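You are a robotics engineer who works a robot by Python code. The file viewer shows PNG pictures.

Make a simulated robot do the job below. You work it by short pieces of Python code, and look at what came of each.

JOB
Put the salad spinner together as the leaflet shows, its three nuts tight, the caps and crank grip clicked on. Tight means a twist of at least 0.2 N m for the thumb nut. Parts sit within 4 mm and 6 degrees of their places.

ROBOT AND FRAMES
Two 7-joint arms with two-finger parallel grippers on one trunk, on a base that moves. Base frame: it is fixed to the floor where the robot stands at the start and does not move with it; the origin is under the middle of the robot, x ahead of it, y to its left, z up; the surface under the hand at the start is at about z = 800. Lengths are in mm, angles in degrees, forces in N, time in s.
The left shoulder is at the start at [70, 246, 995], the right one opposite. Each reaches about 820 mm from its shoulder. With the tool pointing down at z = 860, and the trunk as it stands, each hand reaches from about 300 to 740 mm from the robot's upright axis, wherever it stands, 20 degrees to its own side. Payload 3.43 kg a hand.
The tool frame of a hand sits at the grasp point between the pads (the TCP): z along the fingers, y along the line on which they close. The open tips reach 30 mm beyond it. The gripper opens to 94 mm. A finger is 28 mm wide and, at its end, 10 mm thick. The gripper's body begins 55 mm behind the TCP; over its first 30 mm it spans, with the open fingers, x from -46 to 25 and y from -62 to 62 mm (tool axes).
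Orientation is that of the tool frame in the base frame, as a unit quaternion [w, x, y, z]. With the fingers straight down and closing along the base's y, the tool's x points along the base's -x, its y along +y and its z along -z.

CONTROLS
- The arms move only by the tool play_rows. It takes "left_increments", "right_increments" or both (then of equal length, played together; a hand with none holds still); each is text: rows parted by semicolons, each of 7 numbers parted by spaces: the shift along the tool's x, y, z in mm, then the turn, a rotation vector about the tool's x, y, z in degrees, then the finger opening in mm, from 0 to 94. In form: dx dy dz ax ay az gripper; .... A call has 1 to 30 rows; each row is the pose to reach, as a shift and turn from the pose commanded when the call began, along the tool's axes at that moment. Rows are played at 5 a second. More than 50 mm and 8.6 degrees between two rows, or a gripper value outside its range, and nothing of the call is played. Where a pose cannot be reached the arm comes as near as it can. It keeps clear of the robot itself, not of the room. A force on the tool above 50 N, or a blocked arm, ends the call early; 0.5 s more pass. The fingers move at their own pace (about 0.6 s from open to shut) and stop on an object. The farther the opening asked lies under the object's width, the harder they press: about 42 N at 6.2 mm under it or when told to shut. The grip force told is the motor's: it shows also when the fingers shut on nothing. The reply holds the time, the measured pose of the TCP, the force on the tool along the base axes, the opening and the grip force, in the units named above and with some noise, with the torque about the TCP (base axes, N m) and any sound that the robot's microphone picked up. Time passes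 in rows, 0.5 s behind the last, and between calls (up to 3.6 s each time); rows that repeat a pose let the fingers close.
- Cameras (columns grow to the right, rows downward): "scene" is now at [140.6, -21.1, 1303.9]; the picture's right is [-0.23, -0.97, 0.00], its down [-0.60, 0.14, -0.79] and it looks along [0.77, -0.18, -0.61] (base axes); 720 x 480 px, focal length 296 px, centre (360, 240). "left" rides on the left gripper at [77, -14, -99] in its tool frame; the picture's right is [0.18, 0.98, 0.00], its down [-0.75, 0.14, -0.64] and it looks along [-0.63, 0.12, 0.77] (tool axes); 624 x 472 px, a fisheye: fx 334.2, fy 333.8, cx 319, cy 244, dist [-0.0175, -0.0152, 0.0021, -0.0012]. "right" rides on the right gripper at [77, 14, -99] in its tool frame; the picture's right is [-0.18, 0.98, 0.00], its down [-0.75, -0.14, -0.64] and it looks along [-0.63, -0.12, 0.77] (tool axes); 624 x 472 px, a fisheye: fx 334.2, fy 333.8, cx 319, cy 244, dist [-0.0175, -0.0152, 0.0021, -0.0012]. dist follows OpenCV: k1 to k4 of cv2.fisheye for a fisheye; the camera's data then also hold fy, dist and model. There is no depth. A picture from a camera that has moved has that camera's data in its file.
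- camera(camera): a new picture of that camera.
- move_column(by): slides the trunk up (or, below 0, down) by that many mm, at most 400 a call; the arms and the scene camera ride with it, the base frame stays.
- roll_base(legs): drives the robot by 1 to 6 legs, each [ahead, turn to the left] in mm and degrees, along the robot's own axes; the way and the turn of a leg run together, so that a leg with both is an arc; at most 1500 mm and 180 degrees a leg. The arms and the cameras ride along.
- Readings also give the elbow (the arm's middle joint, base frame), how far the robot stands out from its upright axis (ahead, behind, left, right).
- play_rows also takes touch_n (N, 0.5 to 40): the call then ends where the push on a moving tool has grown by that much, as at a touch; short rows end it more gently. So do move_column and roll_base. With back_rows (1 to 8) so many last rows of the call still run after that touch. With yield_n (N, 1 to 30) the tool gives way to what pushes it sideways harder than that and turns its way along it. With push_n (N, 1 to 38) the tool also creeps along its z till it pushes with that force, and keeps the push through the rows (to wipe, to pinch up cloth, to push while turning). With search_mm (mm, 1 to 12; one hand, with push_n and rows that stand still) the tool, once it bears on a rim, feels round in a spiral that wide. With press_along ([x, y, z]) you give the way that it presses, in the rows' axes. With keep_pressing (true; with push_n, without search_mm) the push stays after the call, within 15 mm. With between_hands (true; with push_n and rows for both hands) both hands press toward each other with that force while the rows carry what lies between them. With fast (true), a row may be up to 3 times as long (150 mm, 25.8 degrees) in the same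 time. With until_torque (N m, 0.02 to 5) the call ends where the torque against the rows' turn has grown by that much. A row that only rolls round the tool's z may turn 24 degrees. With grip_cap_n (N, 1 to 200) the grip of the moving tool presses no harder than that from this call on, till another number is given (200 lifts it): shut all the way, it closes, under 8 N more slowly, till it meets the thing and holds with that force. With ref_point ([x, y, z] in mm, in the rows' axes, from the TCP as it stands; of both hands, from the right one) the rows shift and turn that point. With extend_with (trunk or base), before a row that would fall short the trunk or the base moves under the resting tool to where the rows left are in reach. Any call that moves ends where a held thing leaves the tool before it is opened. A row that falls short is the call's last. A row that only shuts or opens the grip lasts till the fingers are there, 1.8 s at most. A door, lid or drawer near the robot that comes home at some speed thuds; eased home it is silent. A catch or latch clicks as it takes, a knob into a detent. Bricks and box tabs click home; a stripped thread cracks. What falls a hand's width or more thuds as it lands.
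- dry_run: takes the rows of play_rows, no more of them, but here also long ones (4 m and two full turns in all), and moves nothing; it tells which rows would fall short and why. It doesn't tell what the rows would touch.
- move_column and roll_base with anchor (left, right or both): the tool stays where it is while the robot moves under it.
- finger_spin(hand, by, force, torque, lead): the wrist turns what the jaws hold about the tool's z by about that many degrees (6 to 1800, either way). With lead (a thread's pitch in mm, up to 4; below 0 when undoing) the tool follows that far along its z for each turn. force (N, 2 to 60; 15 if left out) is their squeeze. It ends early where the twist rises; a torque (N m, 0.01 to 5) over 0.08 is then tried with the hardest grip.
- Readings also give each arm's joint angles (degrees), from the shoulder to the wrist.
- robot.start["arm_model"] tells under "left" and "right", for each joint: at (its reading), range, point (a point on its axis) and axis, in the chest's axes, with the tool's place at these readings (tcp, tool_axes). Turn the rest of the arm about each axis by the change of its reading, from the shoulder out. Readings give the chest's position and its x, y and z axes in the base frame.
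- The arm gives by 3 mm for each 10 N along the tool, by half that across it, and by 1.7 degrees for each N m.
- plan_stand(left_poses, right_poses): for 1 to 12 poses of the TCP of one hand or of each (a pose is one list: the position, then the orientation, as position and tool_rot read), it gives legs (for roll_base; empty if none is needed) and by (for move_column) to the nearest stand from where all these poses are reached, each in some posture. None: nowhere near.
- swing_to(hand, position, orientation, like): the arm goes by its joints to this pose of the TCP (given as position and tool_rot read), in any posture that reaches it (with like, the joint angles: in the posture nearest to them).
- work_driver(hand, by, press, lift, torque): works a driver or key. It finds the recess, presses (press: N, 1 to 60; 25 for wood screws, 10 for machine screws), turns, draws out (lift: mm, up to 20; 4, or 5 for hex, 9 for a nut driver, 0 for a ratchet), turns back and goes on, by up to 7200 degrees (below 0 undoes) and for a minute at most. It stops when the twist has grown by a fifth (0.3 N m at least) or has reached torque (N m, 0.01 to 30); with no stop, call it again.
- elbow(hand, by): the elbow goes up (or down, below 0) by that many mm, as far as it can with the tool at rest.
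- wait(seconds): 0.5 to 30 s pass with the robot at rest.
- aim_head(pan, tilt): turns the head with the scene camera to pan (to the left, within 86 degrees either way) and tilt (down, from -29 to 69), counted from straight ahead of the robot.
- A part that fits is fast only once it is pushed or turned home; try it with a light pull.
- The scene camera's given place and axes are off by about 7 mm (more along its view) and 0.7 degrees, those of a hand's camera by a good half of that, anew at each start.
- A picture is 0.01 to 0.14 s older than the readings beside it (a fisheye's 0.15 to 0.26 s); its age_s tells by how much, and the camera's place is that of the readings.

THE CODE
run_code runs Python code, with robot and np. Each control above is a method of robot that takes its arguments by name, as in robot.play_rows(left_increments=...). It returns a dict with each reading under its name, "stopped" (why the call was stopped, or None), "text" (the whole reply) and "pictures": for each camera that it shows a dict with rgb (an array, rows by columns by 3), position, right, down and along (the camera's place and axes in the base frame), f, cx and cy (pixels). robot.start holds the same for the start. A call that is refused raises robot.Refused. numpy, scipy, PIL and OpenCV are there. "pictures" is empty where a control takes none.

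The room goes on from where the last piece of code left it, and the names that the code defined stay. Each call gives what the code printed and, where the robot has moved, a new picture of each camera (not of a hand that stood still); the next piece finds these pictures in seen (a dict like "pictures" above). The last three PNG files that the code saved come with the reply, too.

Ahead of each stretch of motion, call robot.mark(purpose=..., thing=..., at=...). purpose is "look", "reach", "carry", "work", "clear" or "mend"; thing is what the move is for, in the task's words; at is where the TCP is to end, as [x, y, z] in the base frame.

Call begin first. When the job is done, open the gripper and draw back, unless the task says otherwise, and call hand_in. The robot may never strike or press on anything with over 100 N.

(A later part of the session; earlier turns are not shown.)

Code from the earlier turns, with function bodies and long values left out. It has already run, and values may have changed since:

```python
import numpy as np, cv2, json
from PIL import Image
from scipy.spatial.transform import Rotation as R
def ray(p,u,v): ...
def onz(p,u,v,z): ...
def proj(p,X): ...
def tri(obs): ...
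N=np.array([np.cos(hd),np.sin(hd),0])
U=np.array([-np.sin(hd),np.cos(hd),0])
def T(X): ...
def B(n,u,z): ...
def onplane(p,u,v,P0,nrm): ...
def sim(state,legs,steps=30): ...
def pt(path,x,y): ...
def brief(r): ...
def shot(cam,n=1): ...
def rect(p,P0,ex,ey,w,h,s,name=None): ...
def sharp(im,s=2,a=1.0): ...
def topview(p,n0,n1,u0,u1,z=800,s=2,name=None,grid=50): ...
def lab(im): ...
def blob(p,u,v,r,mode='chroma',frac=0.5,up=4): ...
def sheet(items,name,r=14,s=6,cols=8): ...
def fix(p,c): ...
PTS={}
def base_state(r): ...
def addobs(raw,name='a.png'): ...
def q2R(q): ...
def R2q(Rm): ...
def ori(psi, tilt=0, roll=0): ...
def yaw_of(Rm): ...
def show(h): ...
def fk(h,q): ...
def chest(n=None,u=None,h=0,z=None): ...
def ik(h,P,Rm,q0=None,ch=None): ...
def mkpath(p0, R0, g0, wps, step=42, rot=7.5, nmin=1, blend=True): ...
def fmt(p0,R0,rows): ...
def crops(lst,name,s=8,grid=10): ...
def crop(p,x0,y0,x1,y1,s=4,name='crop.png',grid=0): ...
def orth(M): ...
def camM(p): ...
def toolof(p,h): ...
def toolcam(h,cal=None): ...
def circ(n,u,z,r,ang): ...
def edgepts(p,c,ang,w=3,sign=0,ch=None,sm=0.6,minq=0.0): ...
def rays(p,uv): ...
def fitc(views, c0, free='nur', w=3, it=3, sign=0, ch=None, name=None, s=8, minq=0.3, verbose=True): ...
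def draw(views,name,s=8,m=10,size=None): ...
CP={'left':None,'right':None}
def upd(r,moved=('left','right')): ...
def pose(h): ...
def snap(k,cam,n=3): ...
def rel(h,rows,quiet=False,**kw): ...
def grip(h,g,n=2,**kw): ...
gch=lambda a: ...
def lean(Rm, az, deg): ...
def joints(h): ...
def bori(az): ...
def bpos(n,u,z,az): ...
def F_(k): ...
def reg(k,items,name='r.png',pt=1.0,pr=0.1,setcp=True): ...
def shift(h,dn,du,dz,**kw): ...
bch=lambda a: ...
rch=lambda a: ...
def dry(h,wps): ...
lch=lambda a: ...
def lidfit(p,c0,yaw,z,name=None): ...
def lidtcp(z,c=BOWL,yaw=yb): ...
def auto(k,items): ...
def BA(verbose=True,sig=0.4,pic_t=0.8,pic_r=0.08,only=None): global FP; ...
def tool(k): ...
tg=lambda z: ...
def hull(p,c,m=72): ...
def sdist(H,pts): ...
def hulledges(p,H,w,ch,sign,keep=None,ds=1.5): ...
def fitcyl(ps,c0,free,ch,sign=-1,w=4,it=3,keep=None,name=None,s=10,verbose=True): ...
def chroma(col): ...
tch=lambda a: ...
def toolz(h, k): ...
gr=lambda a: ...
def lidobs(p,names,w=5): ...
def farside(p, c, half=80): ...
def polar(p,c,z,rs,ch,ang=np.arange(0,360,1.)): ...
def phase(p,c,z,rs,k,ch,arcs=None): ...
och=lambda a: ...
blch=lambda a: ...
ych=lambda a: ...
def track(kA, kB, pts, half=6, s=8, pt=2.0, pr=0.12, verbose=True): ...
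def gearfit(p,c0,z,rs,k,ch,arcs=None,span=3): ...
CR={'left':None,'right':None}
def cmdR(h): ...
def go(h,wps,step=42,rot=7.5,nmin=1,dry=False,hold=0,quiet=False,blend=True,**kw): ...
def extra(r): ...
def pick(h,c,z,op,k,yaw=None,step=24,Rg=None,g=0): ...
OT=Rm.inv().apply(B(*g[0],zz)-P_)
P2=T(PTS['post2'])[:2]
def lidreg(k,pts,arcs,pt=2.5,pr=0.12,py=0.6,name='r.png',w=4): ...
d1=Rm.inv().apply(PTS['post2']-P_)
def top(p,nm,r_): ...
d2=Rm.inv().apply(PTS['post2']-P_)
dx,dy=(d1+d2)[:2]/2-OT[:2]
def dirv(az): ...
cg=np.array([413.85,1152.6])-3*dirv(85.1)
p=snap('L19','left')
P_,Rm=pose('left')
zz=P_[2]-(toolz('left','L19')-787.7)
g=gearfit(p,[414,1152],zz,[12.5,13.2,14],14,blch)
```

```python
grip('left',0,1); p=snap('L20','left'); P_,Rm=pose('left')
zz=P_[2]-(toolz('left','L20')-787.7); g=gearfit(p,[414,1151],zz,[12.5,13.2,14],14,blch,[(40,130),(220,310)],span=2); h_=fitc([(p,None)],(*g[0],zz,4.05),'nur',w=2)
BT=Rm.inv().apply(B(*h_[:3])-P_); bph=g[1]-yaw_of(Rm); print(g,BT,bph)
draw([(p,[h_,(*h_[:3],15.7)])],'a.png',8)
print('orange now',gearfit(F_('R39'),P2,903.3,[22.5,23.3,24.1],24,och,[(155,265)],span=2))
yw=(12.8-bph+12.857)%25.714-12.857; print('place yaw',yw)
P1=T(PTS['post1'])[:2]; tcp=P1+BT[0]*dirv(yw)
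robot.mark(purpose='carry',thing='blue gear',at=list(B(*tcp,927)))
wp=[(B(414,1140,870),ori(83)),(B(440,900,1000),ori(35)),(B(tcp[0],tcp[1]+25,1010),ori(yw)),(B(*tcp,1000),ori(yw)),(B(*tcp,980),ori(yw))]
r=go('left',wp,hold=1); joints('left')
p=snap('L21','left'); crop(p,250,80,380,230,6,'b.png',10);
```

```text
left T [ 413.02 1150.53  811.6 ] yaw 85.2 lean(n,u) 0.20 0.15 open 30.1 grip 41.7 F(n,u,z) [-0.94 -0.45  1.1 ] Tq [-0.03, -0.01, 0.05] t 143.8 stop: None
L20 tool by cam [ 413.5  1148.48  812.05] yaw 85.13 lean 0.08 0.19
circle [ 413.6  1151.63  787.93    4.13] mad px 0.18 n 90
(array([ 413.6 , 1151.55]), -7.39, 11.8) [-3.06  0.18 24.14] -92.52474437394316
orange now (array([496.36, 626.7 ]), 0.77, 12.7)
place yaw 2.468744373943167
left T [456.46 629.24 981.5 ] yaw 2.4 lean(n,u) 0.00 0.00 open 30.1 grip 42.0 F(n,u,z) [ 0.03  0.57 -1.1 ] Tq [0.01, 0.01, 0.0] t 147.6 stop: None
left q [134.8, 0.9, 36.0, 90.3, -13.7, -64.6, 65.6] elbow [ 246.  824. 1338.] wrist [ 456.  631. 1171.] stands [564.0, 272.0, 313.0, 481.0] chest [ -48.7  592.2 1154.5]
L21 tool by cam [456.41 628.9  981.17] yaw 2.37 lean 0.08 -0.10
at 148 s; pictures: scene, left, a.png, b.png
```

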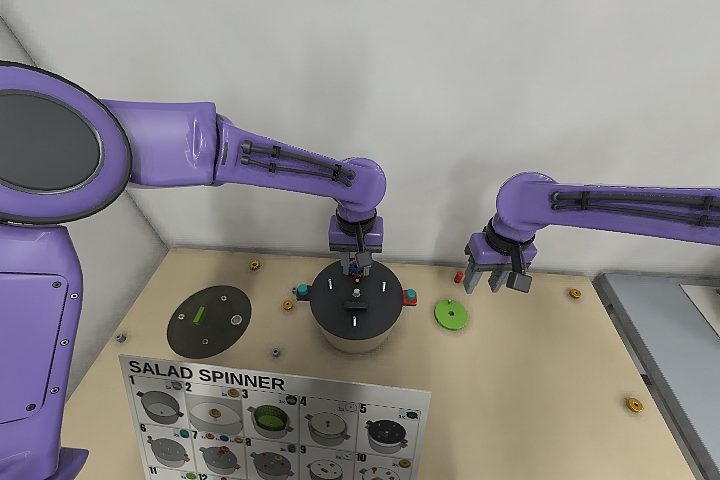

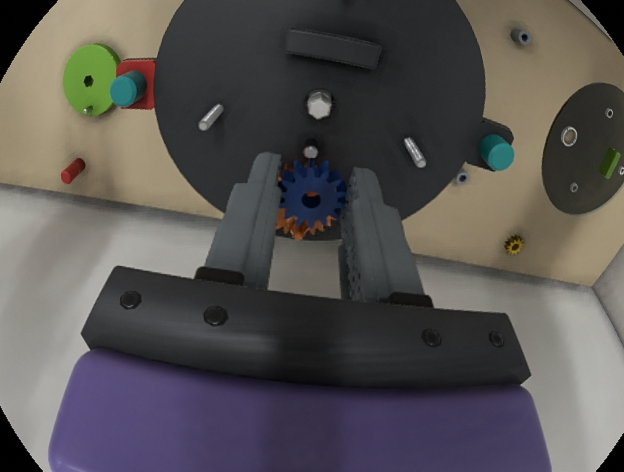

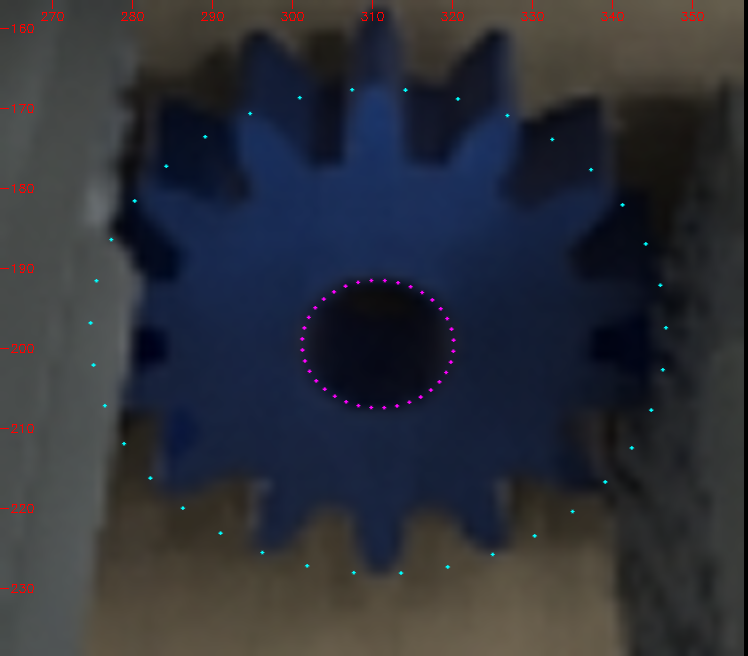

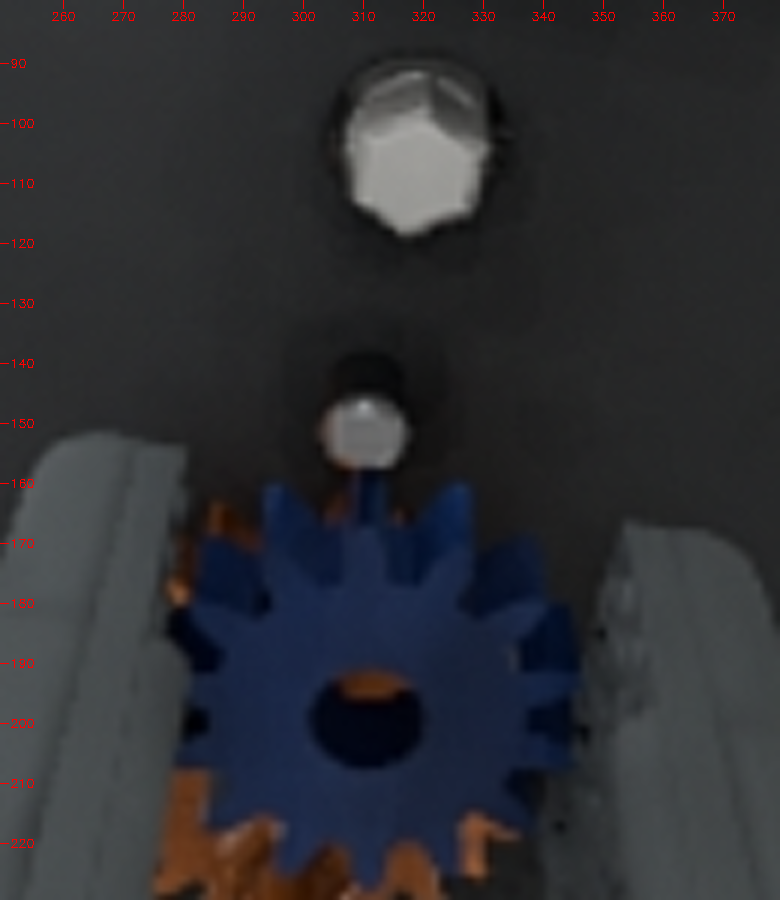

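```python
p=lidreg('L21',[('post1',(310.3,151.6)),top(p,'hex',0)],[(-80,-30),(30,75),(105,150),(-150,-105)],name=None)
P_,Rm=pose('left'); d=Rm.inv().apply(onz(p,310.3,151.6,PTS['post1'][2])-P_); print('post in tool',d,Rm.inv().apply(PTS['post1']-P_),'gear',BT,'yaw',yaw_of(Rm))
cp=CP['right']; q=lidreg('R40',[('post1',(595.4,195)),('hex',(603.3,169)),('stR',(566.5,191.5))],[(-75,-20),(-150,-105)],name=None); CP['right']=cp
for z in(902.5,903.5): print(gearfit(q,P2,z,[22.5,23.3,24.1],24,och,[(-70,170)],span=1.8))
Image.fromarray(rect(q,B(P2[0]+32,P2[1]+32,903),-U,-N,64,80,10)).save('a.png')
```

```text
lidreg L21 pt res px [0.1, 0.0, 1.0, 0.2] edge mad 0.13 43 tool [457.14 628.15 982.49] shift [ 0.73 -0.75  1.32] dyaw 0.13
post in tool [-3.31 -0.73 75.89] [-3.32 -0.67 75.89] gear [-3.06  0.18 24.14] yaw 2.4984795163920674
lidreg R40 pt res px [0.1, -1.2, -0.5, -2.1, -0.7, -0.7] edge mad 0.52 34 tool [429.33 388.34 989.45] shift [-0.31  4.56 -1.95] dyaw -0.77
(array([500.92, 630.71]), 1.59, 1.6)
(array([500.12, 629.44]), 1.62, 1.6)
at 148 s; pictures: a.png
```

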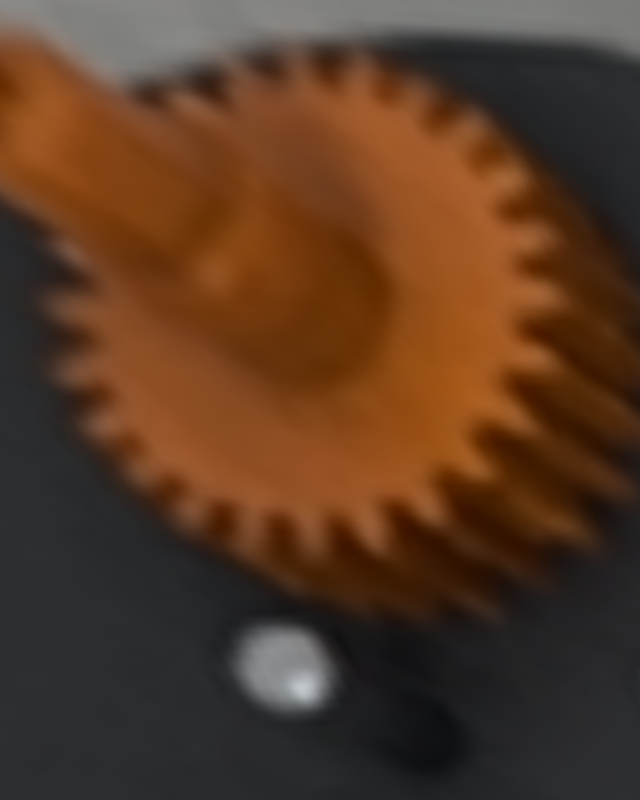

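```python
def down(h,dx,dy,dz,g=0,az=0,**kw):
    return rel(h,[[dx*.5,dy*.5,dz*.3,0,0,az*.5,g],[dx,dy,dz*.72,0,0,az,g],[dx,dy,dz-1.5,0,0,az,g],[dx,dy,dz,0,0,az,g],[dx,dy,dz,0,0,az,g]],**kw)
r=down('left',-0.25,-0.9,39)
p=snap('L22','left')
p=track('L21','L22',[('hex',7),('stL',4),('stR',4),('sp3',10),('cvB',14),'cvF',('yellow',15),('ghole',10),('red',12)])
P_,Rm=pose('left'); d1=Rm.inv().apply(PTS['post1']-P_)
p=lidreg('L22',[top(p,'hex',0)],[(-80,-30),(30,75),(105,150),(-150,-105)],name=None,py=0.2)
P_,Rm=pose('left'); d2=Rm.inv().apply(PTS['post1']-P_); print(d1,d2,BT)
crop(p,250,100,380,250,6,'b.png',10);
```

```text
left T [457.71 628.76 942.3 ] yaw 2.4 lean(n,u) -0.04 0.11 open 30.1 grip 41.6 F(n,u,z) [ 1.02  0.66 -0.1 ] Tq [-0.0, -0.04, -0.02] t 148.7 stop: None
L22 tool by cam [456.94 627.91 942.08] yaw 2.41 lean 0.06 0.00
track L21 L22 9 pts, max res px 0.91 tool [457.74 628.26 942.5 ]
lidreg L22 pt res px [0.7, 0.8] edge mad 0.10 42 tool [457.52 628.49 942.78] shift [0.58 0.58 0.7 ] dyaw 0.00
[-2.9  -1.06 35.88] [-3.04 -1.19 36.17] [-3.06  0.18 24.14]
at 149 s; pictures: scene, left, b.png
```

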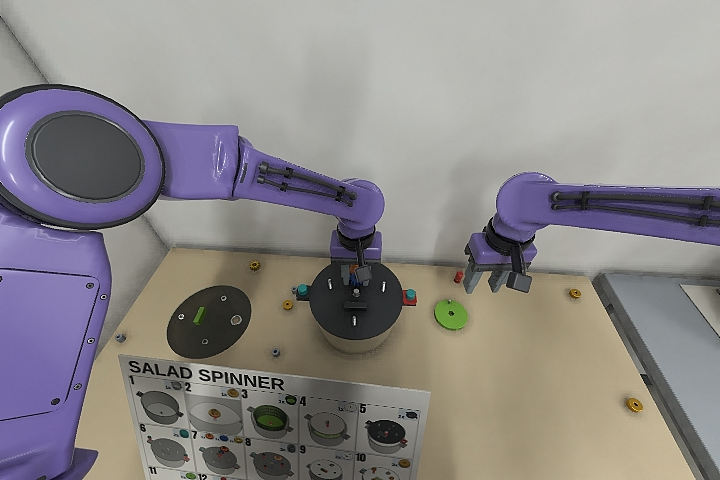

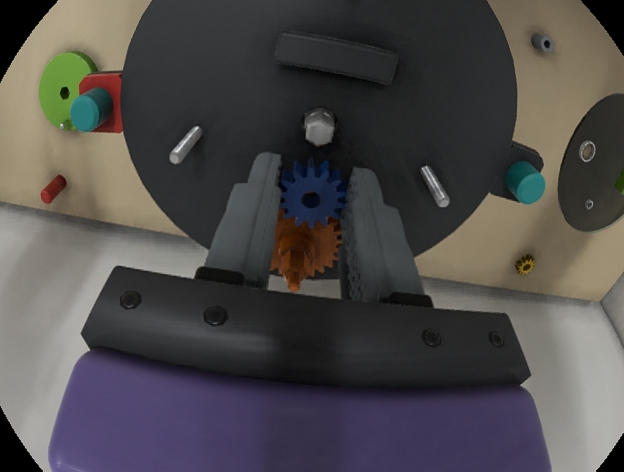

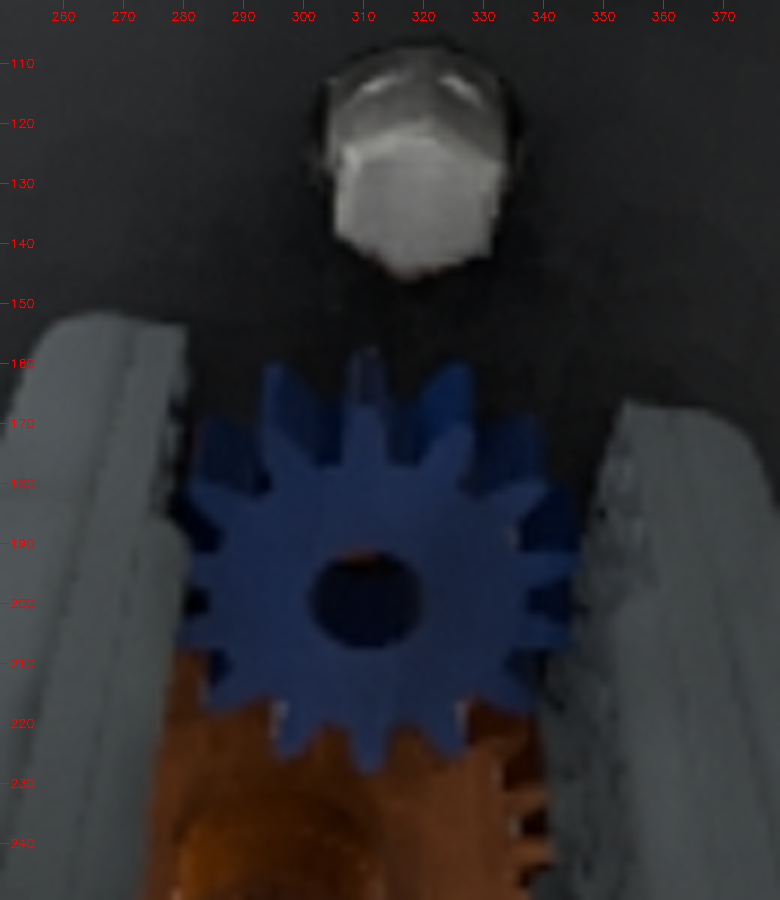

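```python
r=rel('left',[[0.1,-1.3,z,0,0,0,0] for z in(1,4,7,10,13,16,19)],touch_n=4)
p=snap('L23','left'); print('gear bottom z',toolz('left','L23')-32.9)
crop(p,250,100,380,250,6,'b.png',10);
```

```text
left T [458.48 627.02 927.5 ] yaw 2.6 lean(n,u) -0.04 0.11 open 30.1 grip 42.2 F(n,u,z) [ 1.12 -0.34  1.5 ] Tq [-0.03, -0.03, 0.01] t 150.8 stop: stopped in row 7 (left hand): the force on the tool changed by as much as was asked; the commanded pose now lies on the row's line, as far along as the tool got
L23 tool by cam [458.84 626.31 927.15] yaw 2.50 lean 0.11 -0.00
gear bottom z 894.4236995226685
at 151 s; pictures: scene, left, b.png
```

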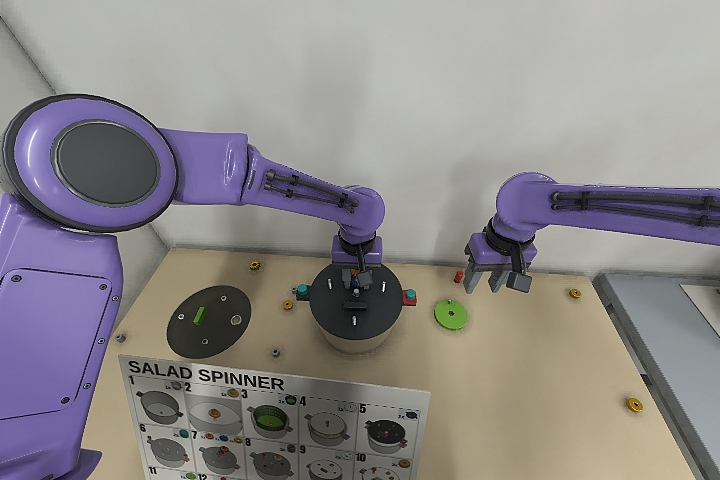

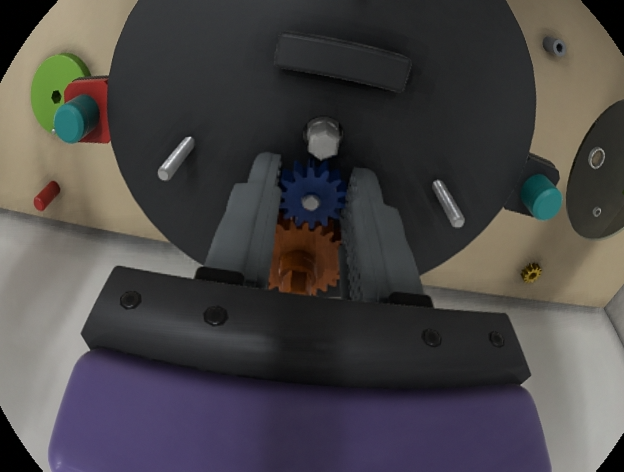

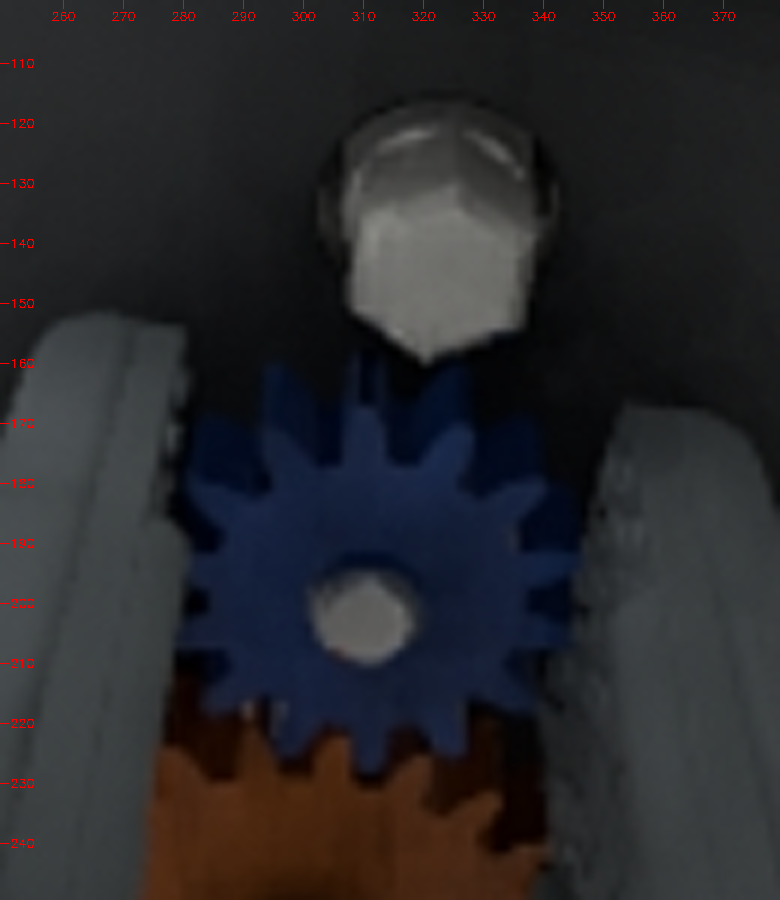

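```python
robot.mark(purpose='clear',thing='blue gear',at=list(B(458,628,985)))
grip('left',40,1,quiet=True); P_,Rm=pose('left')
r=go('left',[(P_+[0,0,58],None,42)],step=28,hold=1,quiet=True)
p=snap('L24','left')
A=[];b=[]
for k,uv in(('S0',(207,100)),('S0',(189,15)),('S3',(104,91)),('S3',(183,221)),('L18',(86,188)),('L18',(0,300)),('L12',(560,275)),('L7',(560,68)),('L3',(530,330))):
    q=F_(k); d=ray(q,*uv); o=T(q['position'])[:2]; d=np.array([d@N,d@U]); nn=np.array([-d[1],d[0]])/np.linalg.norm(d)
    if k in('S0','S3','L18'): A.append(nn); b.append(nn@o)
A=np.array(A); x=np.linalg.lstsq(A,np.array(b),rcond=None)[0]; print('corner',x,A@x-b)
p=lidreg('L24',[top(p,'hex',0)],[(-80,-30),(30,75),(105,150),(-150,-105)],name=None,py=0.2)
print('blue',gearfit(p,P1,903.2,[12.5,13.2,14],14,blch,span=1.2)); print('shaft',gearfit(p,T(PTS['hex'])[:2],905.2,[5.2,5.6,6],6,gr,span=1.2)); print('orange',gearfit(p,P2,903.2,[22.5,23.3,24.1],24,och,[(50,310)],span=1.2))
Image.fromarray(rect(p,B(530,667,903.2),-U,-N,80,110,8)).save('a.png')
```

```text
L24 tool by cam [456.86 627.7  983.74] yaw 2.47 lean 0.11 -0.01
corner [ 648.33 1239.73] [-11.12  11.38  -0.55   1.37  -1.6    0.49]
lidreg L24 pt res px [1.2, -0.0] edge mad 0.10 41 tool [458.24 627.95 981.5 ] shift [ 1.38  0.25 -2.24] dyaw 0.00
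blue (array([461.19, 627.14]), -12.29, 11.5)
shaft (array([434.75, 625.74]), 7.27, 11.6)
orange (array([499.17, 628.84]), 2.54, 10.6)
at 153 s; pictures: scene, left, a.png
```

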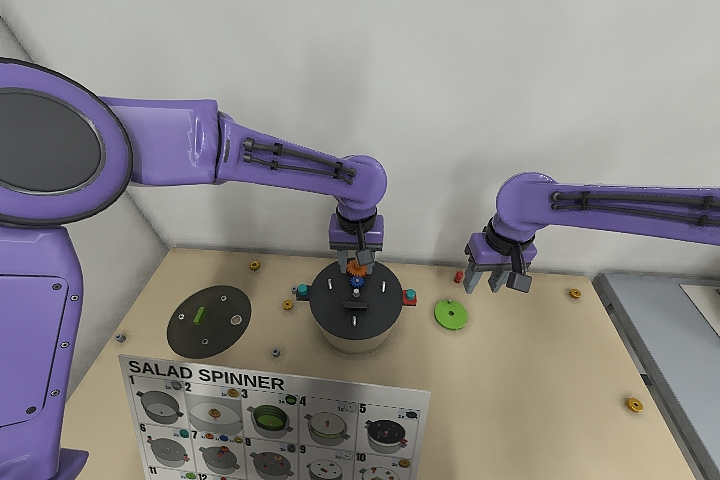

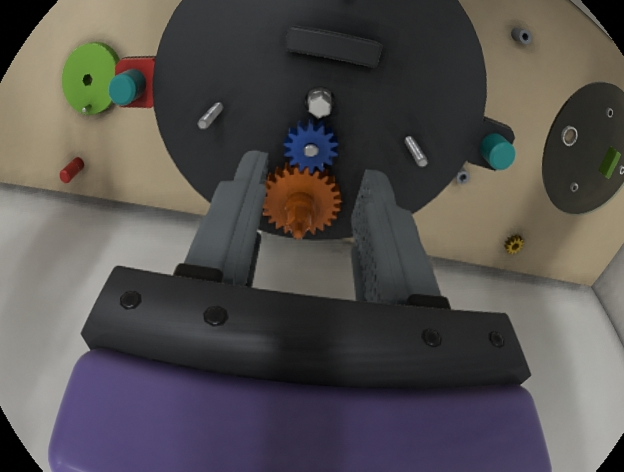

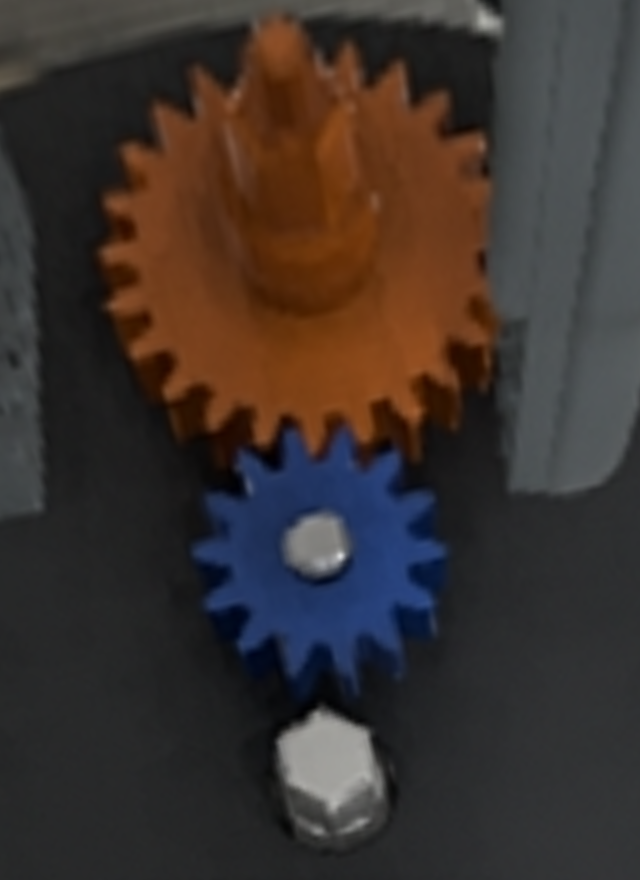

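```python
cg=np.array([568,924.3])-4*dirv(-14)
robot.mark(purpose='reach',thing='yellow gear',at=list(B(*cg,811.5)))
CP['left']=None
r=go('left',[(B(490,800,985),ori(-6),42),(B(cg[0]-5,cg[1]-3,900),ori(-14),42),(B(*cg,875),ori(-14),42),(B(*cg,852),ori(-14),42)],hold=1); joints('left')
p=snap('L25','left'); P_,Rm=pose('left'); zz=P_[2]-(toolz('left','L25')-787.7)
g=gearfit(p,[568,924.3],zz,[10.3,11,11.8],12,ych); print(g,'hole',gearfit(p,g[0],zz,[5.6,6,6.4],6,lambda a:-a[...,0],span=0.6))
Image.fromarray(rect(p,B(g[0][0]+20,g[0][1]+20,zz),-U,-N,40,40,16)).save('a.png')
```

```text
left T [563.83 924.61 851.1 ] yaw -14.1 lean(n,u) -0.11 -0.03 open 41.3 grip 0.0 F(n,u,z) [-0.42  0.02  0.4 ] Tq [0.04, 0.01, 0.01] t 155.6 stop: None
left q [108.1, 28.2, 28.4, 63.8, -27.0, -65.0, 15.1] elbow [ 278.  960. 1215.] wrist [ 564.  924. 1040.] stands [670.0, 272.0, 445.0, 482.0] chest [ -48.2  590.2 1156. ]
L25 tool by cam [562.7  924.81 850.52] yaw -13.98 lean 0.00 -0.14
(array([567.73, 924.82]), 10.17, 13.1) hole (array([567.7 , 924.88]), -20.46, 9.3)
at 156 s; pictures: scene, left, a.png
```

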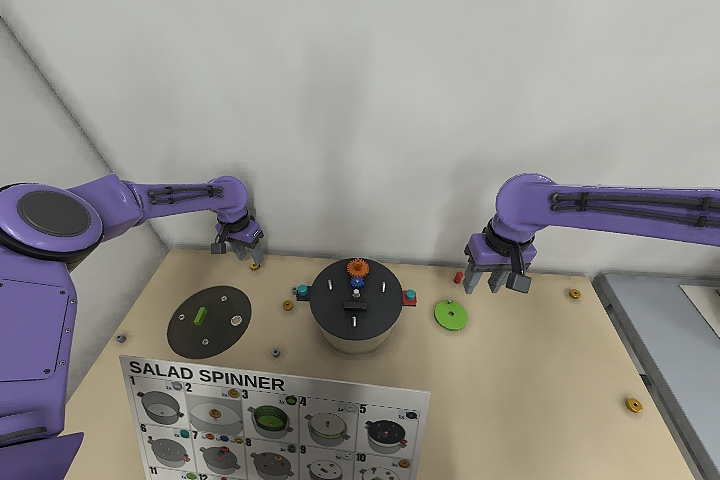

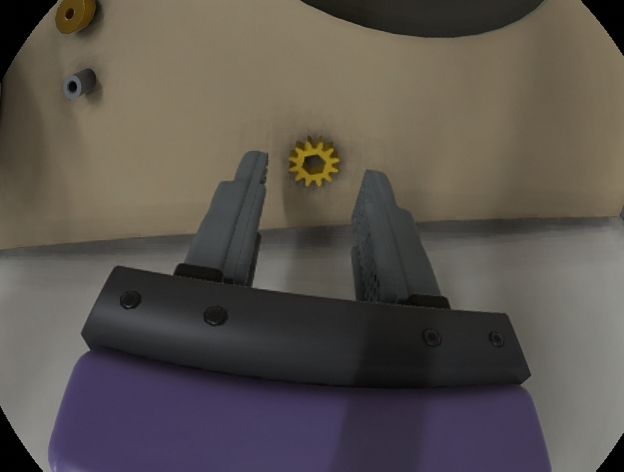

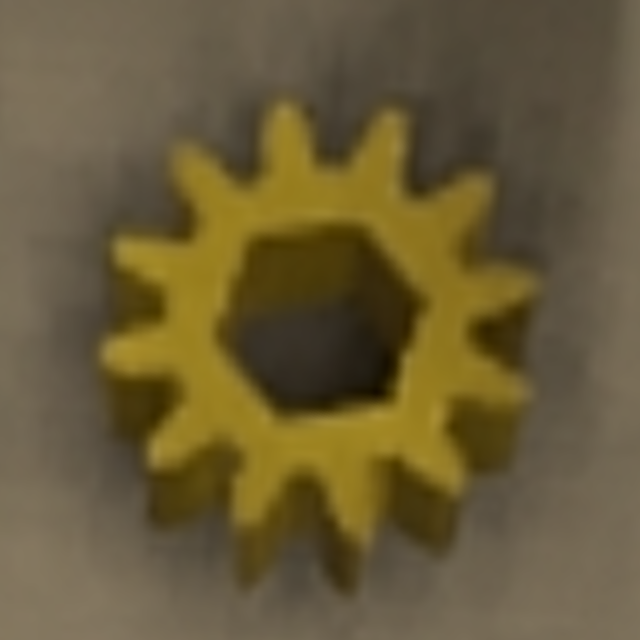

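```python
p=pick('left',g[0]-4*dirv(-14),811.6,38,'L26',yaw=-14); P_,Rm=pose('left'); zz=P_[2]-(toolz('left','L26')-787.7)
g=gearfit(p,g[0],zz,[10.3,11,11.8],12,ych,[(-65,40),(115,220)],span=2); gh=gearfit(p,g[0],zz,[5.6,6,6.4],6,lambda a:-a[...,0],span=0.6); print(g,gh)
YT=Rm.inv().apply(B(*g[0],zz)-P_); yph=g[1]-30-yaw_of(Rm); yw=5.5-yph; print(YT,yph,'place yaw',yw)
Image.fromarray(rect(p,B(g[0][0]+20,g[0][1]+20,zz),-U,-N,40,40,12)).save('a.png')
HX=T(PTS['hex'])[:2]; tcp=HX+YT[0]*dirv(yw)
robot.mark(purpose='carry',thing='yellow gear',at=list(B(*tcp,927)))
wp=[(B(560,920,870),ori(-12)),(B(480,760,1000),ori(3)),(B(tcp[0]+3,tcp[1]+15,1005),ori(yw)),(B(*tcp,996),ori(yw)),(B(*tcp,978),ori(yw))]
r=go('left',wp,hold=1)
p=snap('L27','left'); crop(p,250,100,380,250,6,'b.png',10);
```

```text
left T [565.01 925.54 812.6 ] yaw -14.1 lean(n,u) -0.11 -0.03 open 25.6 grip 41.7 F(n,u,z) [-0.36 -0.05  0.  ] Tq [-0.01, -0.01, 0.02] t 157.5 stop: None
L26 tool by cam [564.64 925.32 811.37] yaw -14.05 lean 0.05 -0.07
(array([567.9 , 924.44]), 10.21, 7.4) (array([567.99, 924.64]), -21.15, 5.9)
[-3.35 -0.03 24.29] -5.742024448806861 place yaw 11.24202444880686
left T [431.76 626.23 980.5 ] yaw 11.3 lean(n,u) 0.00 0.00 open 25.6 grip 42.3 F(n,u,z) [-0.84  0.18  0.6 ] Tq [0.01, 0.01, 0.01] t 160.7 stop: None
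L27 tool by cam [431.65 625.28 979.59] yaw 11.13 lean -0.10 0.02
at 161 s; pictures: scene, left, a.png, b.png
```

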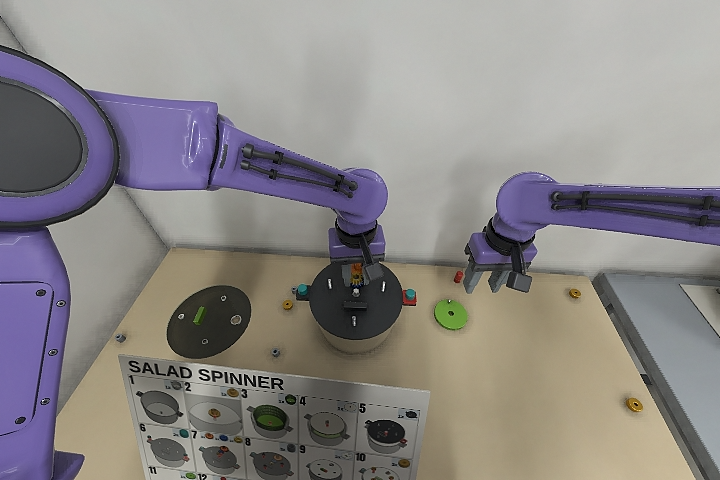

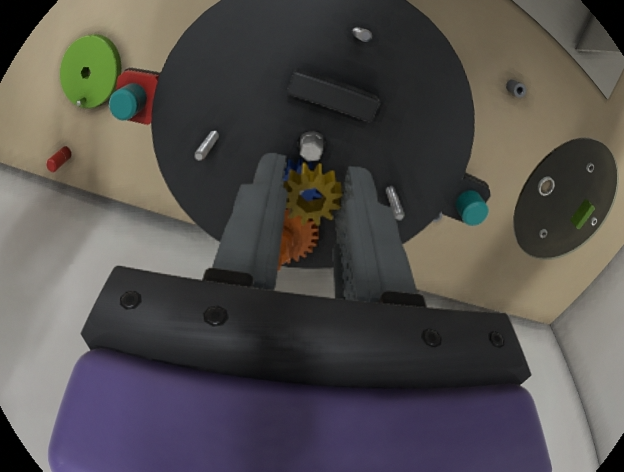

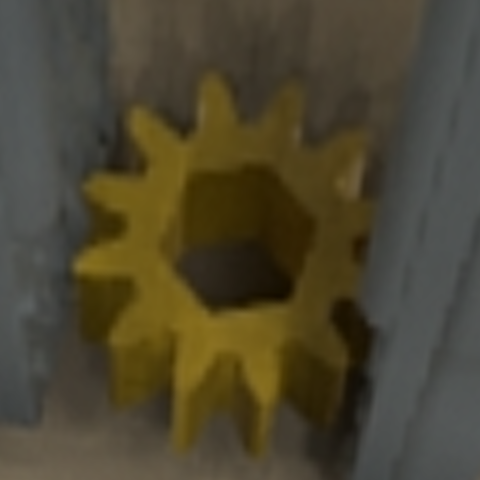

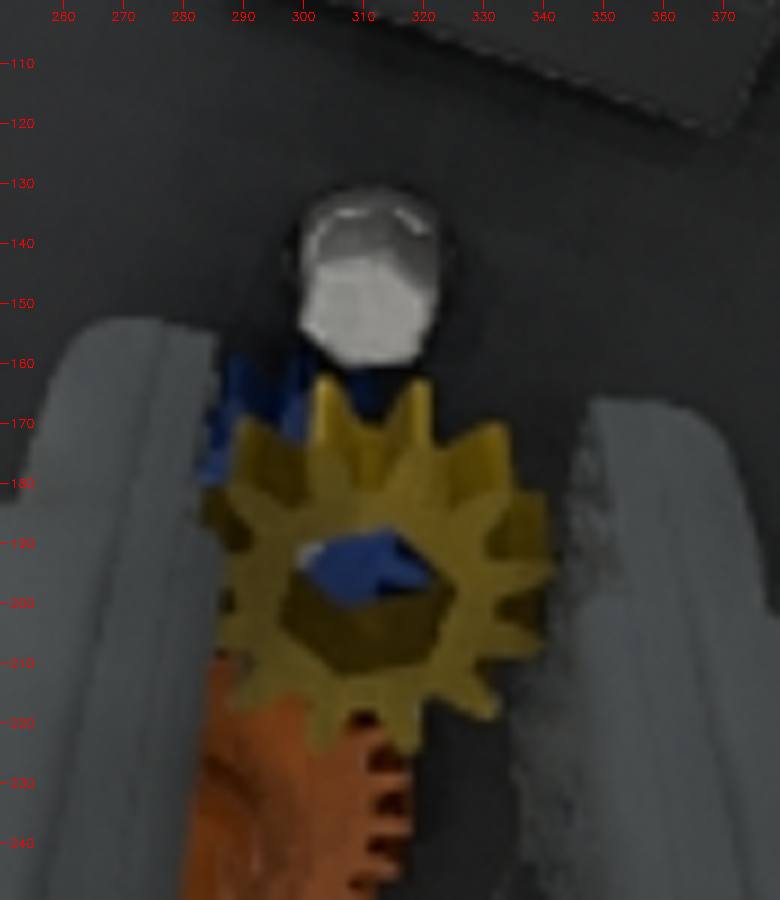

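```python
p=lidreg('L27',[('hex',(310.7,151.3))],[(-80,-30),(30,70),(110,150),(-150,-105)],name=None,py=0.2)
P_,Rm=pose('left'); gs=gearfit(p,HX,905.2,[5.2,5.6,6],6,gr,span=1.2); d=Rm.inv().apply(B(*gs[0],905.2)-P_); print(gs,'shaft in tool',d,'yaw',yaw_of(Rm))
r=down('left',d[0]-YT[0],d[1]-YT[1],d[2]-33-4)
p=snap('L28','left')
p=track('L27','L28',[('stN',4),('stL',4),('stR',4),('sp3',10),('cvB',14),'cvF','cvN',('ghole',10),('red',12)])
P_,Rm=pose('left'); d1=Rm.inv().apply(B(*gs[0],905.2)-P_); print(d1,YT)
crop(p,270,150,355,235,9,'b.png',10);
```

```text
lidreg L27 pt res px [0.7, 0.7] edge mad 0.13 41 tool [432.2  626.18 979.19] shift [ 0.55  0.9  -0.4 ] dyaw 0.01
(array([434.83, 625.91]), 3.62, 7.4) shaft in tool [-2.68 -0.8  73.98] yaw 11.14144790510087
left T [432.17 626.07 943.1 ] yaw 11.3 lean(n,u) 0.00 0.00 open 25.6 grip 42.0 F(n,u,z) [-0.06  0.22 -0.2 ] Tq [-0.01, 0.01, 0.02] t 161.9 stop: None
L28 tool by cam [432.05 624.29 942.61] yaw 11.18 lean 0.01 -0.00
track L27 L28 9 pts, max res px 0.80 tool [432.06 625.42 944.04]
[-2.93 -0.08 38.83] [-3.35 -0.03 24.29]
at 162 s; pictures: scene, left, b.png
```

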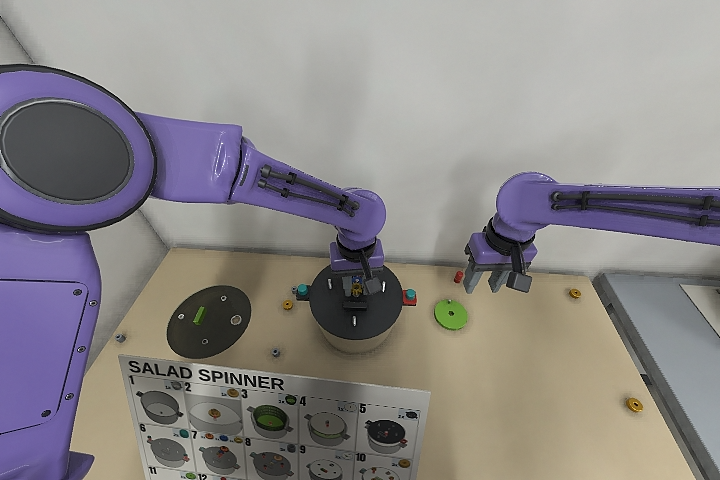

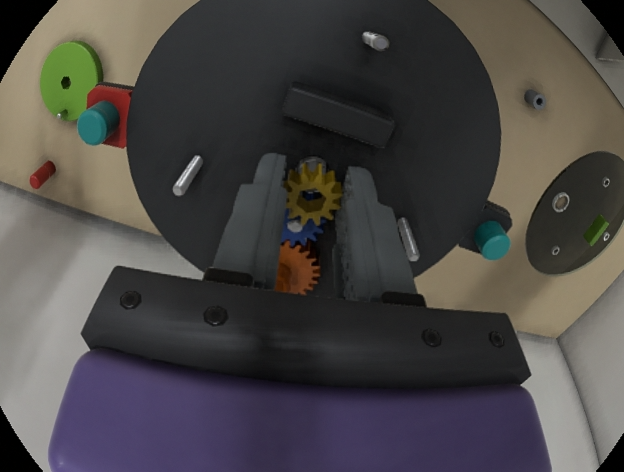

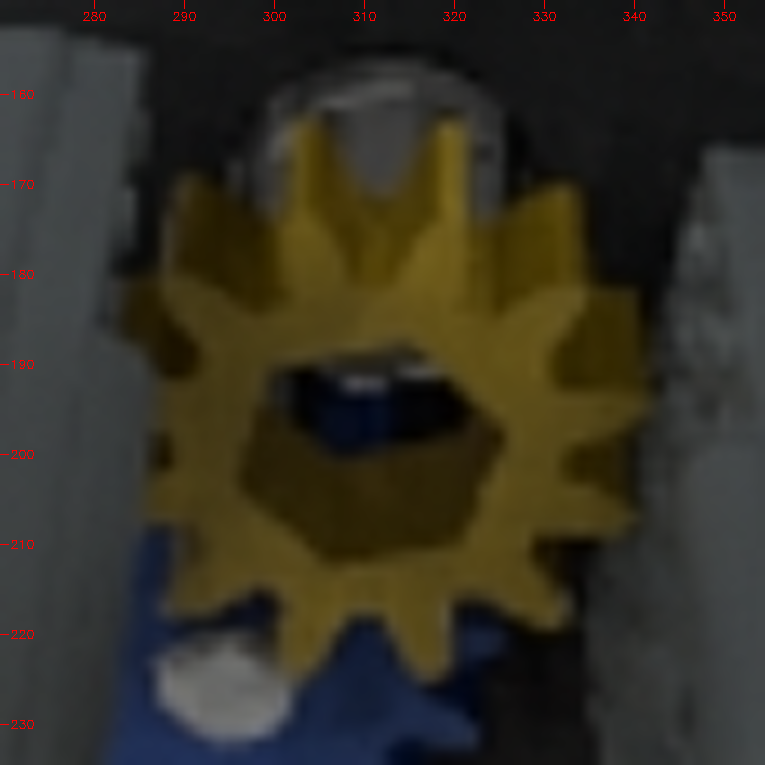

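```python
r=rel('left',[[0.4,0,z,0,0,-0.5,0] for z in(2,5,8,11,14,17,20)],touch_n=4); CR['left']=CR['left']*R.from_euler('z',-0.5,degrees=True)
p=snap('L29','left'); print('gear bottom z',toolz('left','L29')-33)
crop(p,270,150,355,250,8,'b.png',10);
```

```text
left T [431.02 625.55 927.2 ] yaw 11.7 lean(n,u) 0.15 -0.05 open 25.6 grip 41.9 F(n,u,z) [ 0.05 -0.5   0.4 ] Tq [0.01, -0.04, -0.03] t 163.9 stop: stopped in row 7 (left hand): the force on the tool changed by as much as was asked; the commanded pose now lies on the row's line, as far along as the tool got
L29 tool by cam [429.56 624.83 928.16] yaw 11.61 lean -0.07 0.10
gear bottom z 894.6824898938232
at 164 s; pictures: scene, left, b.png
```

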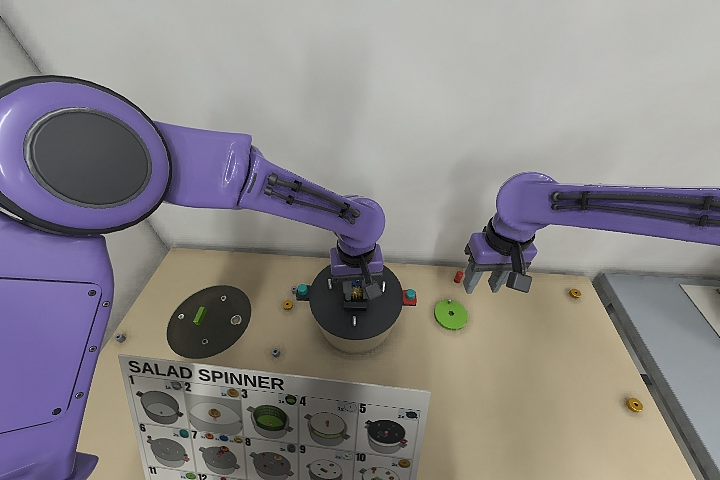

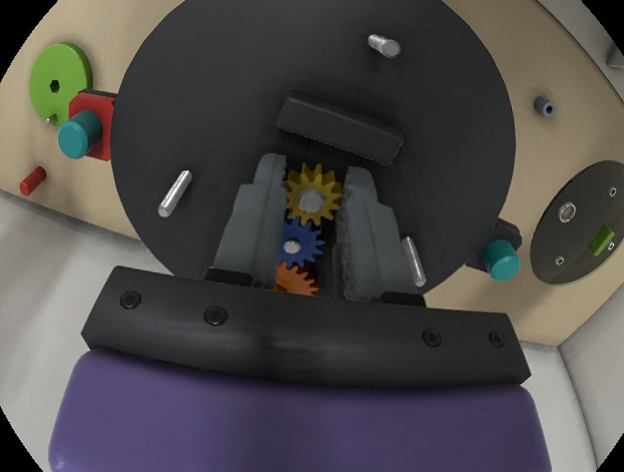

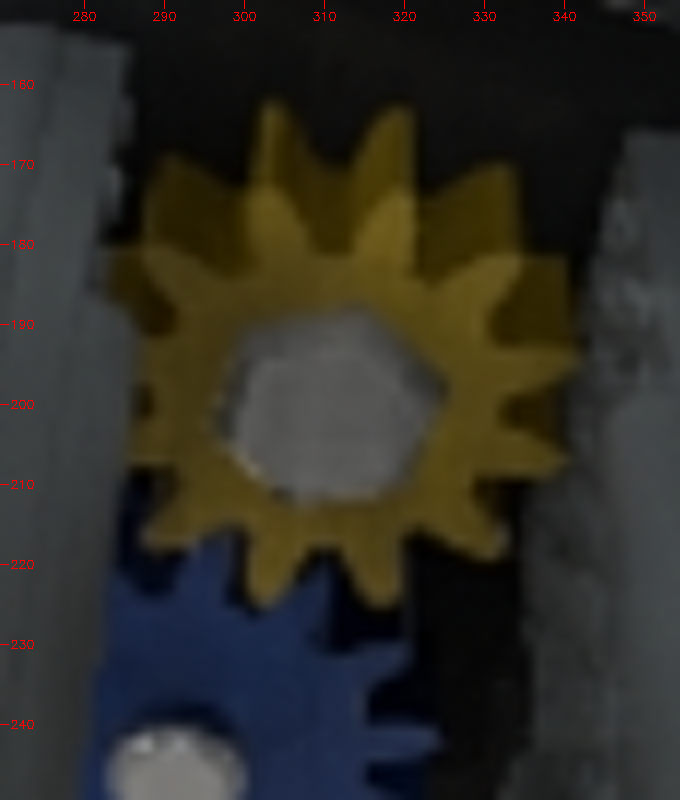

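```python
robot.mark(purpose='clear',thing='yellow gear',at=list(B(432,630,985)))
grip('left',34,1,quiet=True); P_,Rm=pose('left')
cg=np.array([497,793.4])+3*dirv(-12)
robot.mark(purpose='reach',thing='spacer',at=list(B(*cg,814)))
r=go('left',[(P_+[0,0,48],None,34),(B(465,710,995),ori(0),32),(B(cg[0],cg[1]-3,950),ori(-12),30),(B(*cg,900),ori(-12),30),(B(*cg,866),ori(-12),30)],hold=1); joints('left')
p=snap('L30','left'); P_,Rm=pose('left'); dz=P_[2]-toolz('left','L30')
sch=lambda a:a[...,2]-0.8*a[...,0]
c=fitcyl([p],(497,793.4,779+dz,796.5+dz,7),'nutr',sch,w=5,name='a.png'); h_=fitc([(p,None)],(c[0],c[1],c[3],3.5),'nur',w=2,sign=1,ch=gr)
```

```text
left T [501.15 793.35 865.4 ] yaw -11.9 lean(n,u) -0.33 -0.09 open 30.0 grip 0.1 F(n,u,z) [0.16 0.42 0.7 ] Tq [-0.0, -0.03, -0.01] t 166.8 stop: None
left q [120.3, 18.0, 25.3, 87.5, -30.3, -54.0, 34.8] elbow [ 277.  914. 1270.] wrist [ 502.  793. 1056.] stands [611.0, 272.0, 396.0, 482.0] chest [ -48.   590.  1154.8]
L30 tool by cam [500.84 794.59 864.73] yaw -12.12 lean -0.27 -0.07
cyl [496.62 794.79 778.67 793.03   7.3 ] mad 0.16 62
circle [495.96 794.72 793.03   3.56] mad px 0.14 n 90
at 167 s; pictures: scene, left, a.png
```

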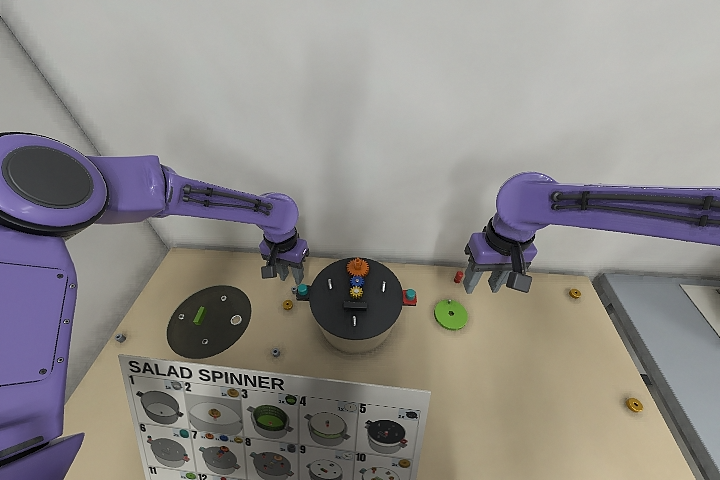

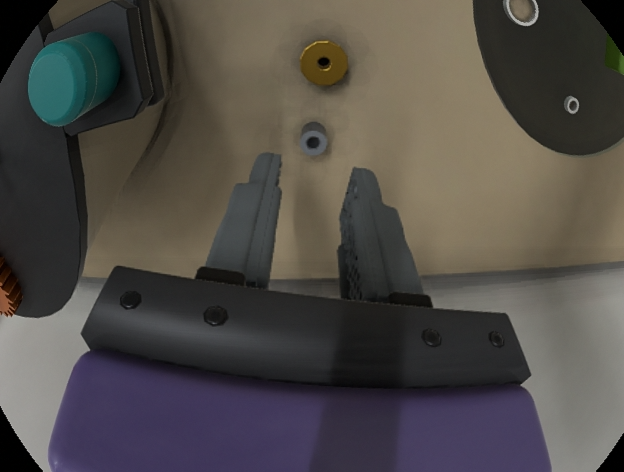

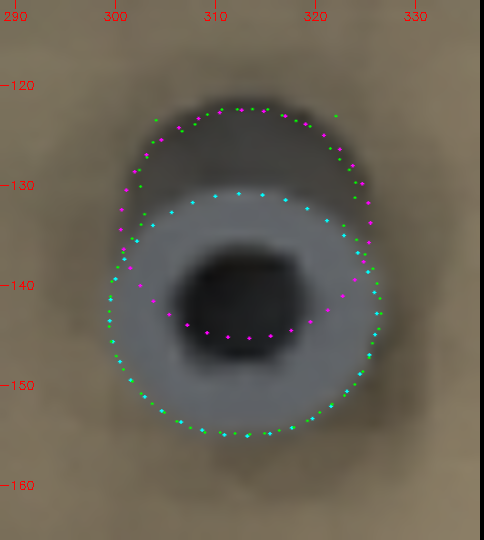

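```python
for k,nm in(('L19','sp2'),('L25','sp1'),('R7','sp3'),('R20','sp3')):
    X=T(PTS[nm]); print(k,end=' '); fitcyl([F_(k)],(X[0],X[1],779,795,7.3),'nut',sch,w=5)
SH=16.0
cg=np.array([496,794.7])+3*dirv(-12)
r=go('left',[(B(*cg,814+dz),ori(-12),26)],step=9,touch_n=6)
if not r['stopped']:
    grip('left',0,1); p=snap('L31','left'); P_,Rm=pose('left')
    def inhand(h,k,ztop,r_,guess,name='a.png',ch=gr,sign=1):
        p=F_(k); P_,Rm=pose(h); zz=P_[2]-(toolz(h,k)-ztop); X=T(P_+Rm.apply([guess,0,P_[2]-zz]))
        c=fitc([(p,None)],(X[0],X[1],zz,r_),'nu',w=4,sign=sign,ch=ch,name=name,s=10); v=Rm.inv().apply(B(*c[:3])-P_); print('top centre in tool',v); return v
    SP=inhand('left','L31',779+SH,3.55,3)
```

```text
L19 cyl [ 333.33 1161.84  779.    793.55    7.3 ] mad 0.18 74
L25 cyl [496.7  794.19 779.   793.75   7.3 ] mad 0.15 59
R7 cyl [332.36 798.1  779.   793.47   7.3 ] mad 0.20 46
R20 cyl [332.72 796.32 779.   793.72   7.3 ] mad 0.19 45
left T [500.54 790.76 815.2 ] yaw -12.0 lean(n,u) 0.11 0.03 open 26.8 grip 0.0 F(n,u,z) [-0.15 -0.28 -0.2 ] Tq [-0.01, 0.01, 0.02] t 169.4 stop: None
left T [500.74 790.67 815.  ] yaw -12.0 lean(n,u) 0.11 0.03 open 13.3 grip 41.6 F(n,u,z) [-0.07  0.07  0.5 ] Tq [-0.01, -0.02, -0.01] t 169.9 stop: None
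L31 tool by cam [498.75 791.38 815.15] yaw -12.10 lean 0.33 0.02
circle [495.3  792.12 795.07   3.55] mad px 0.32 n 71
top centre in tool [ 3.65 -0.03 20.05]
at 170 s; pictures: scene, left, a.png
```

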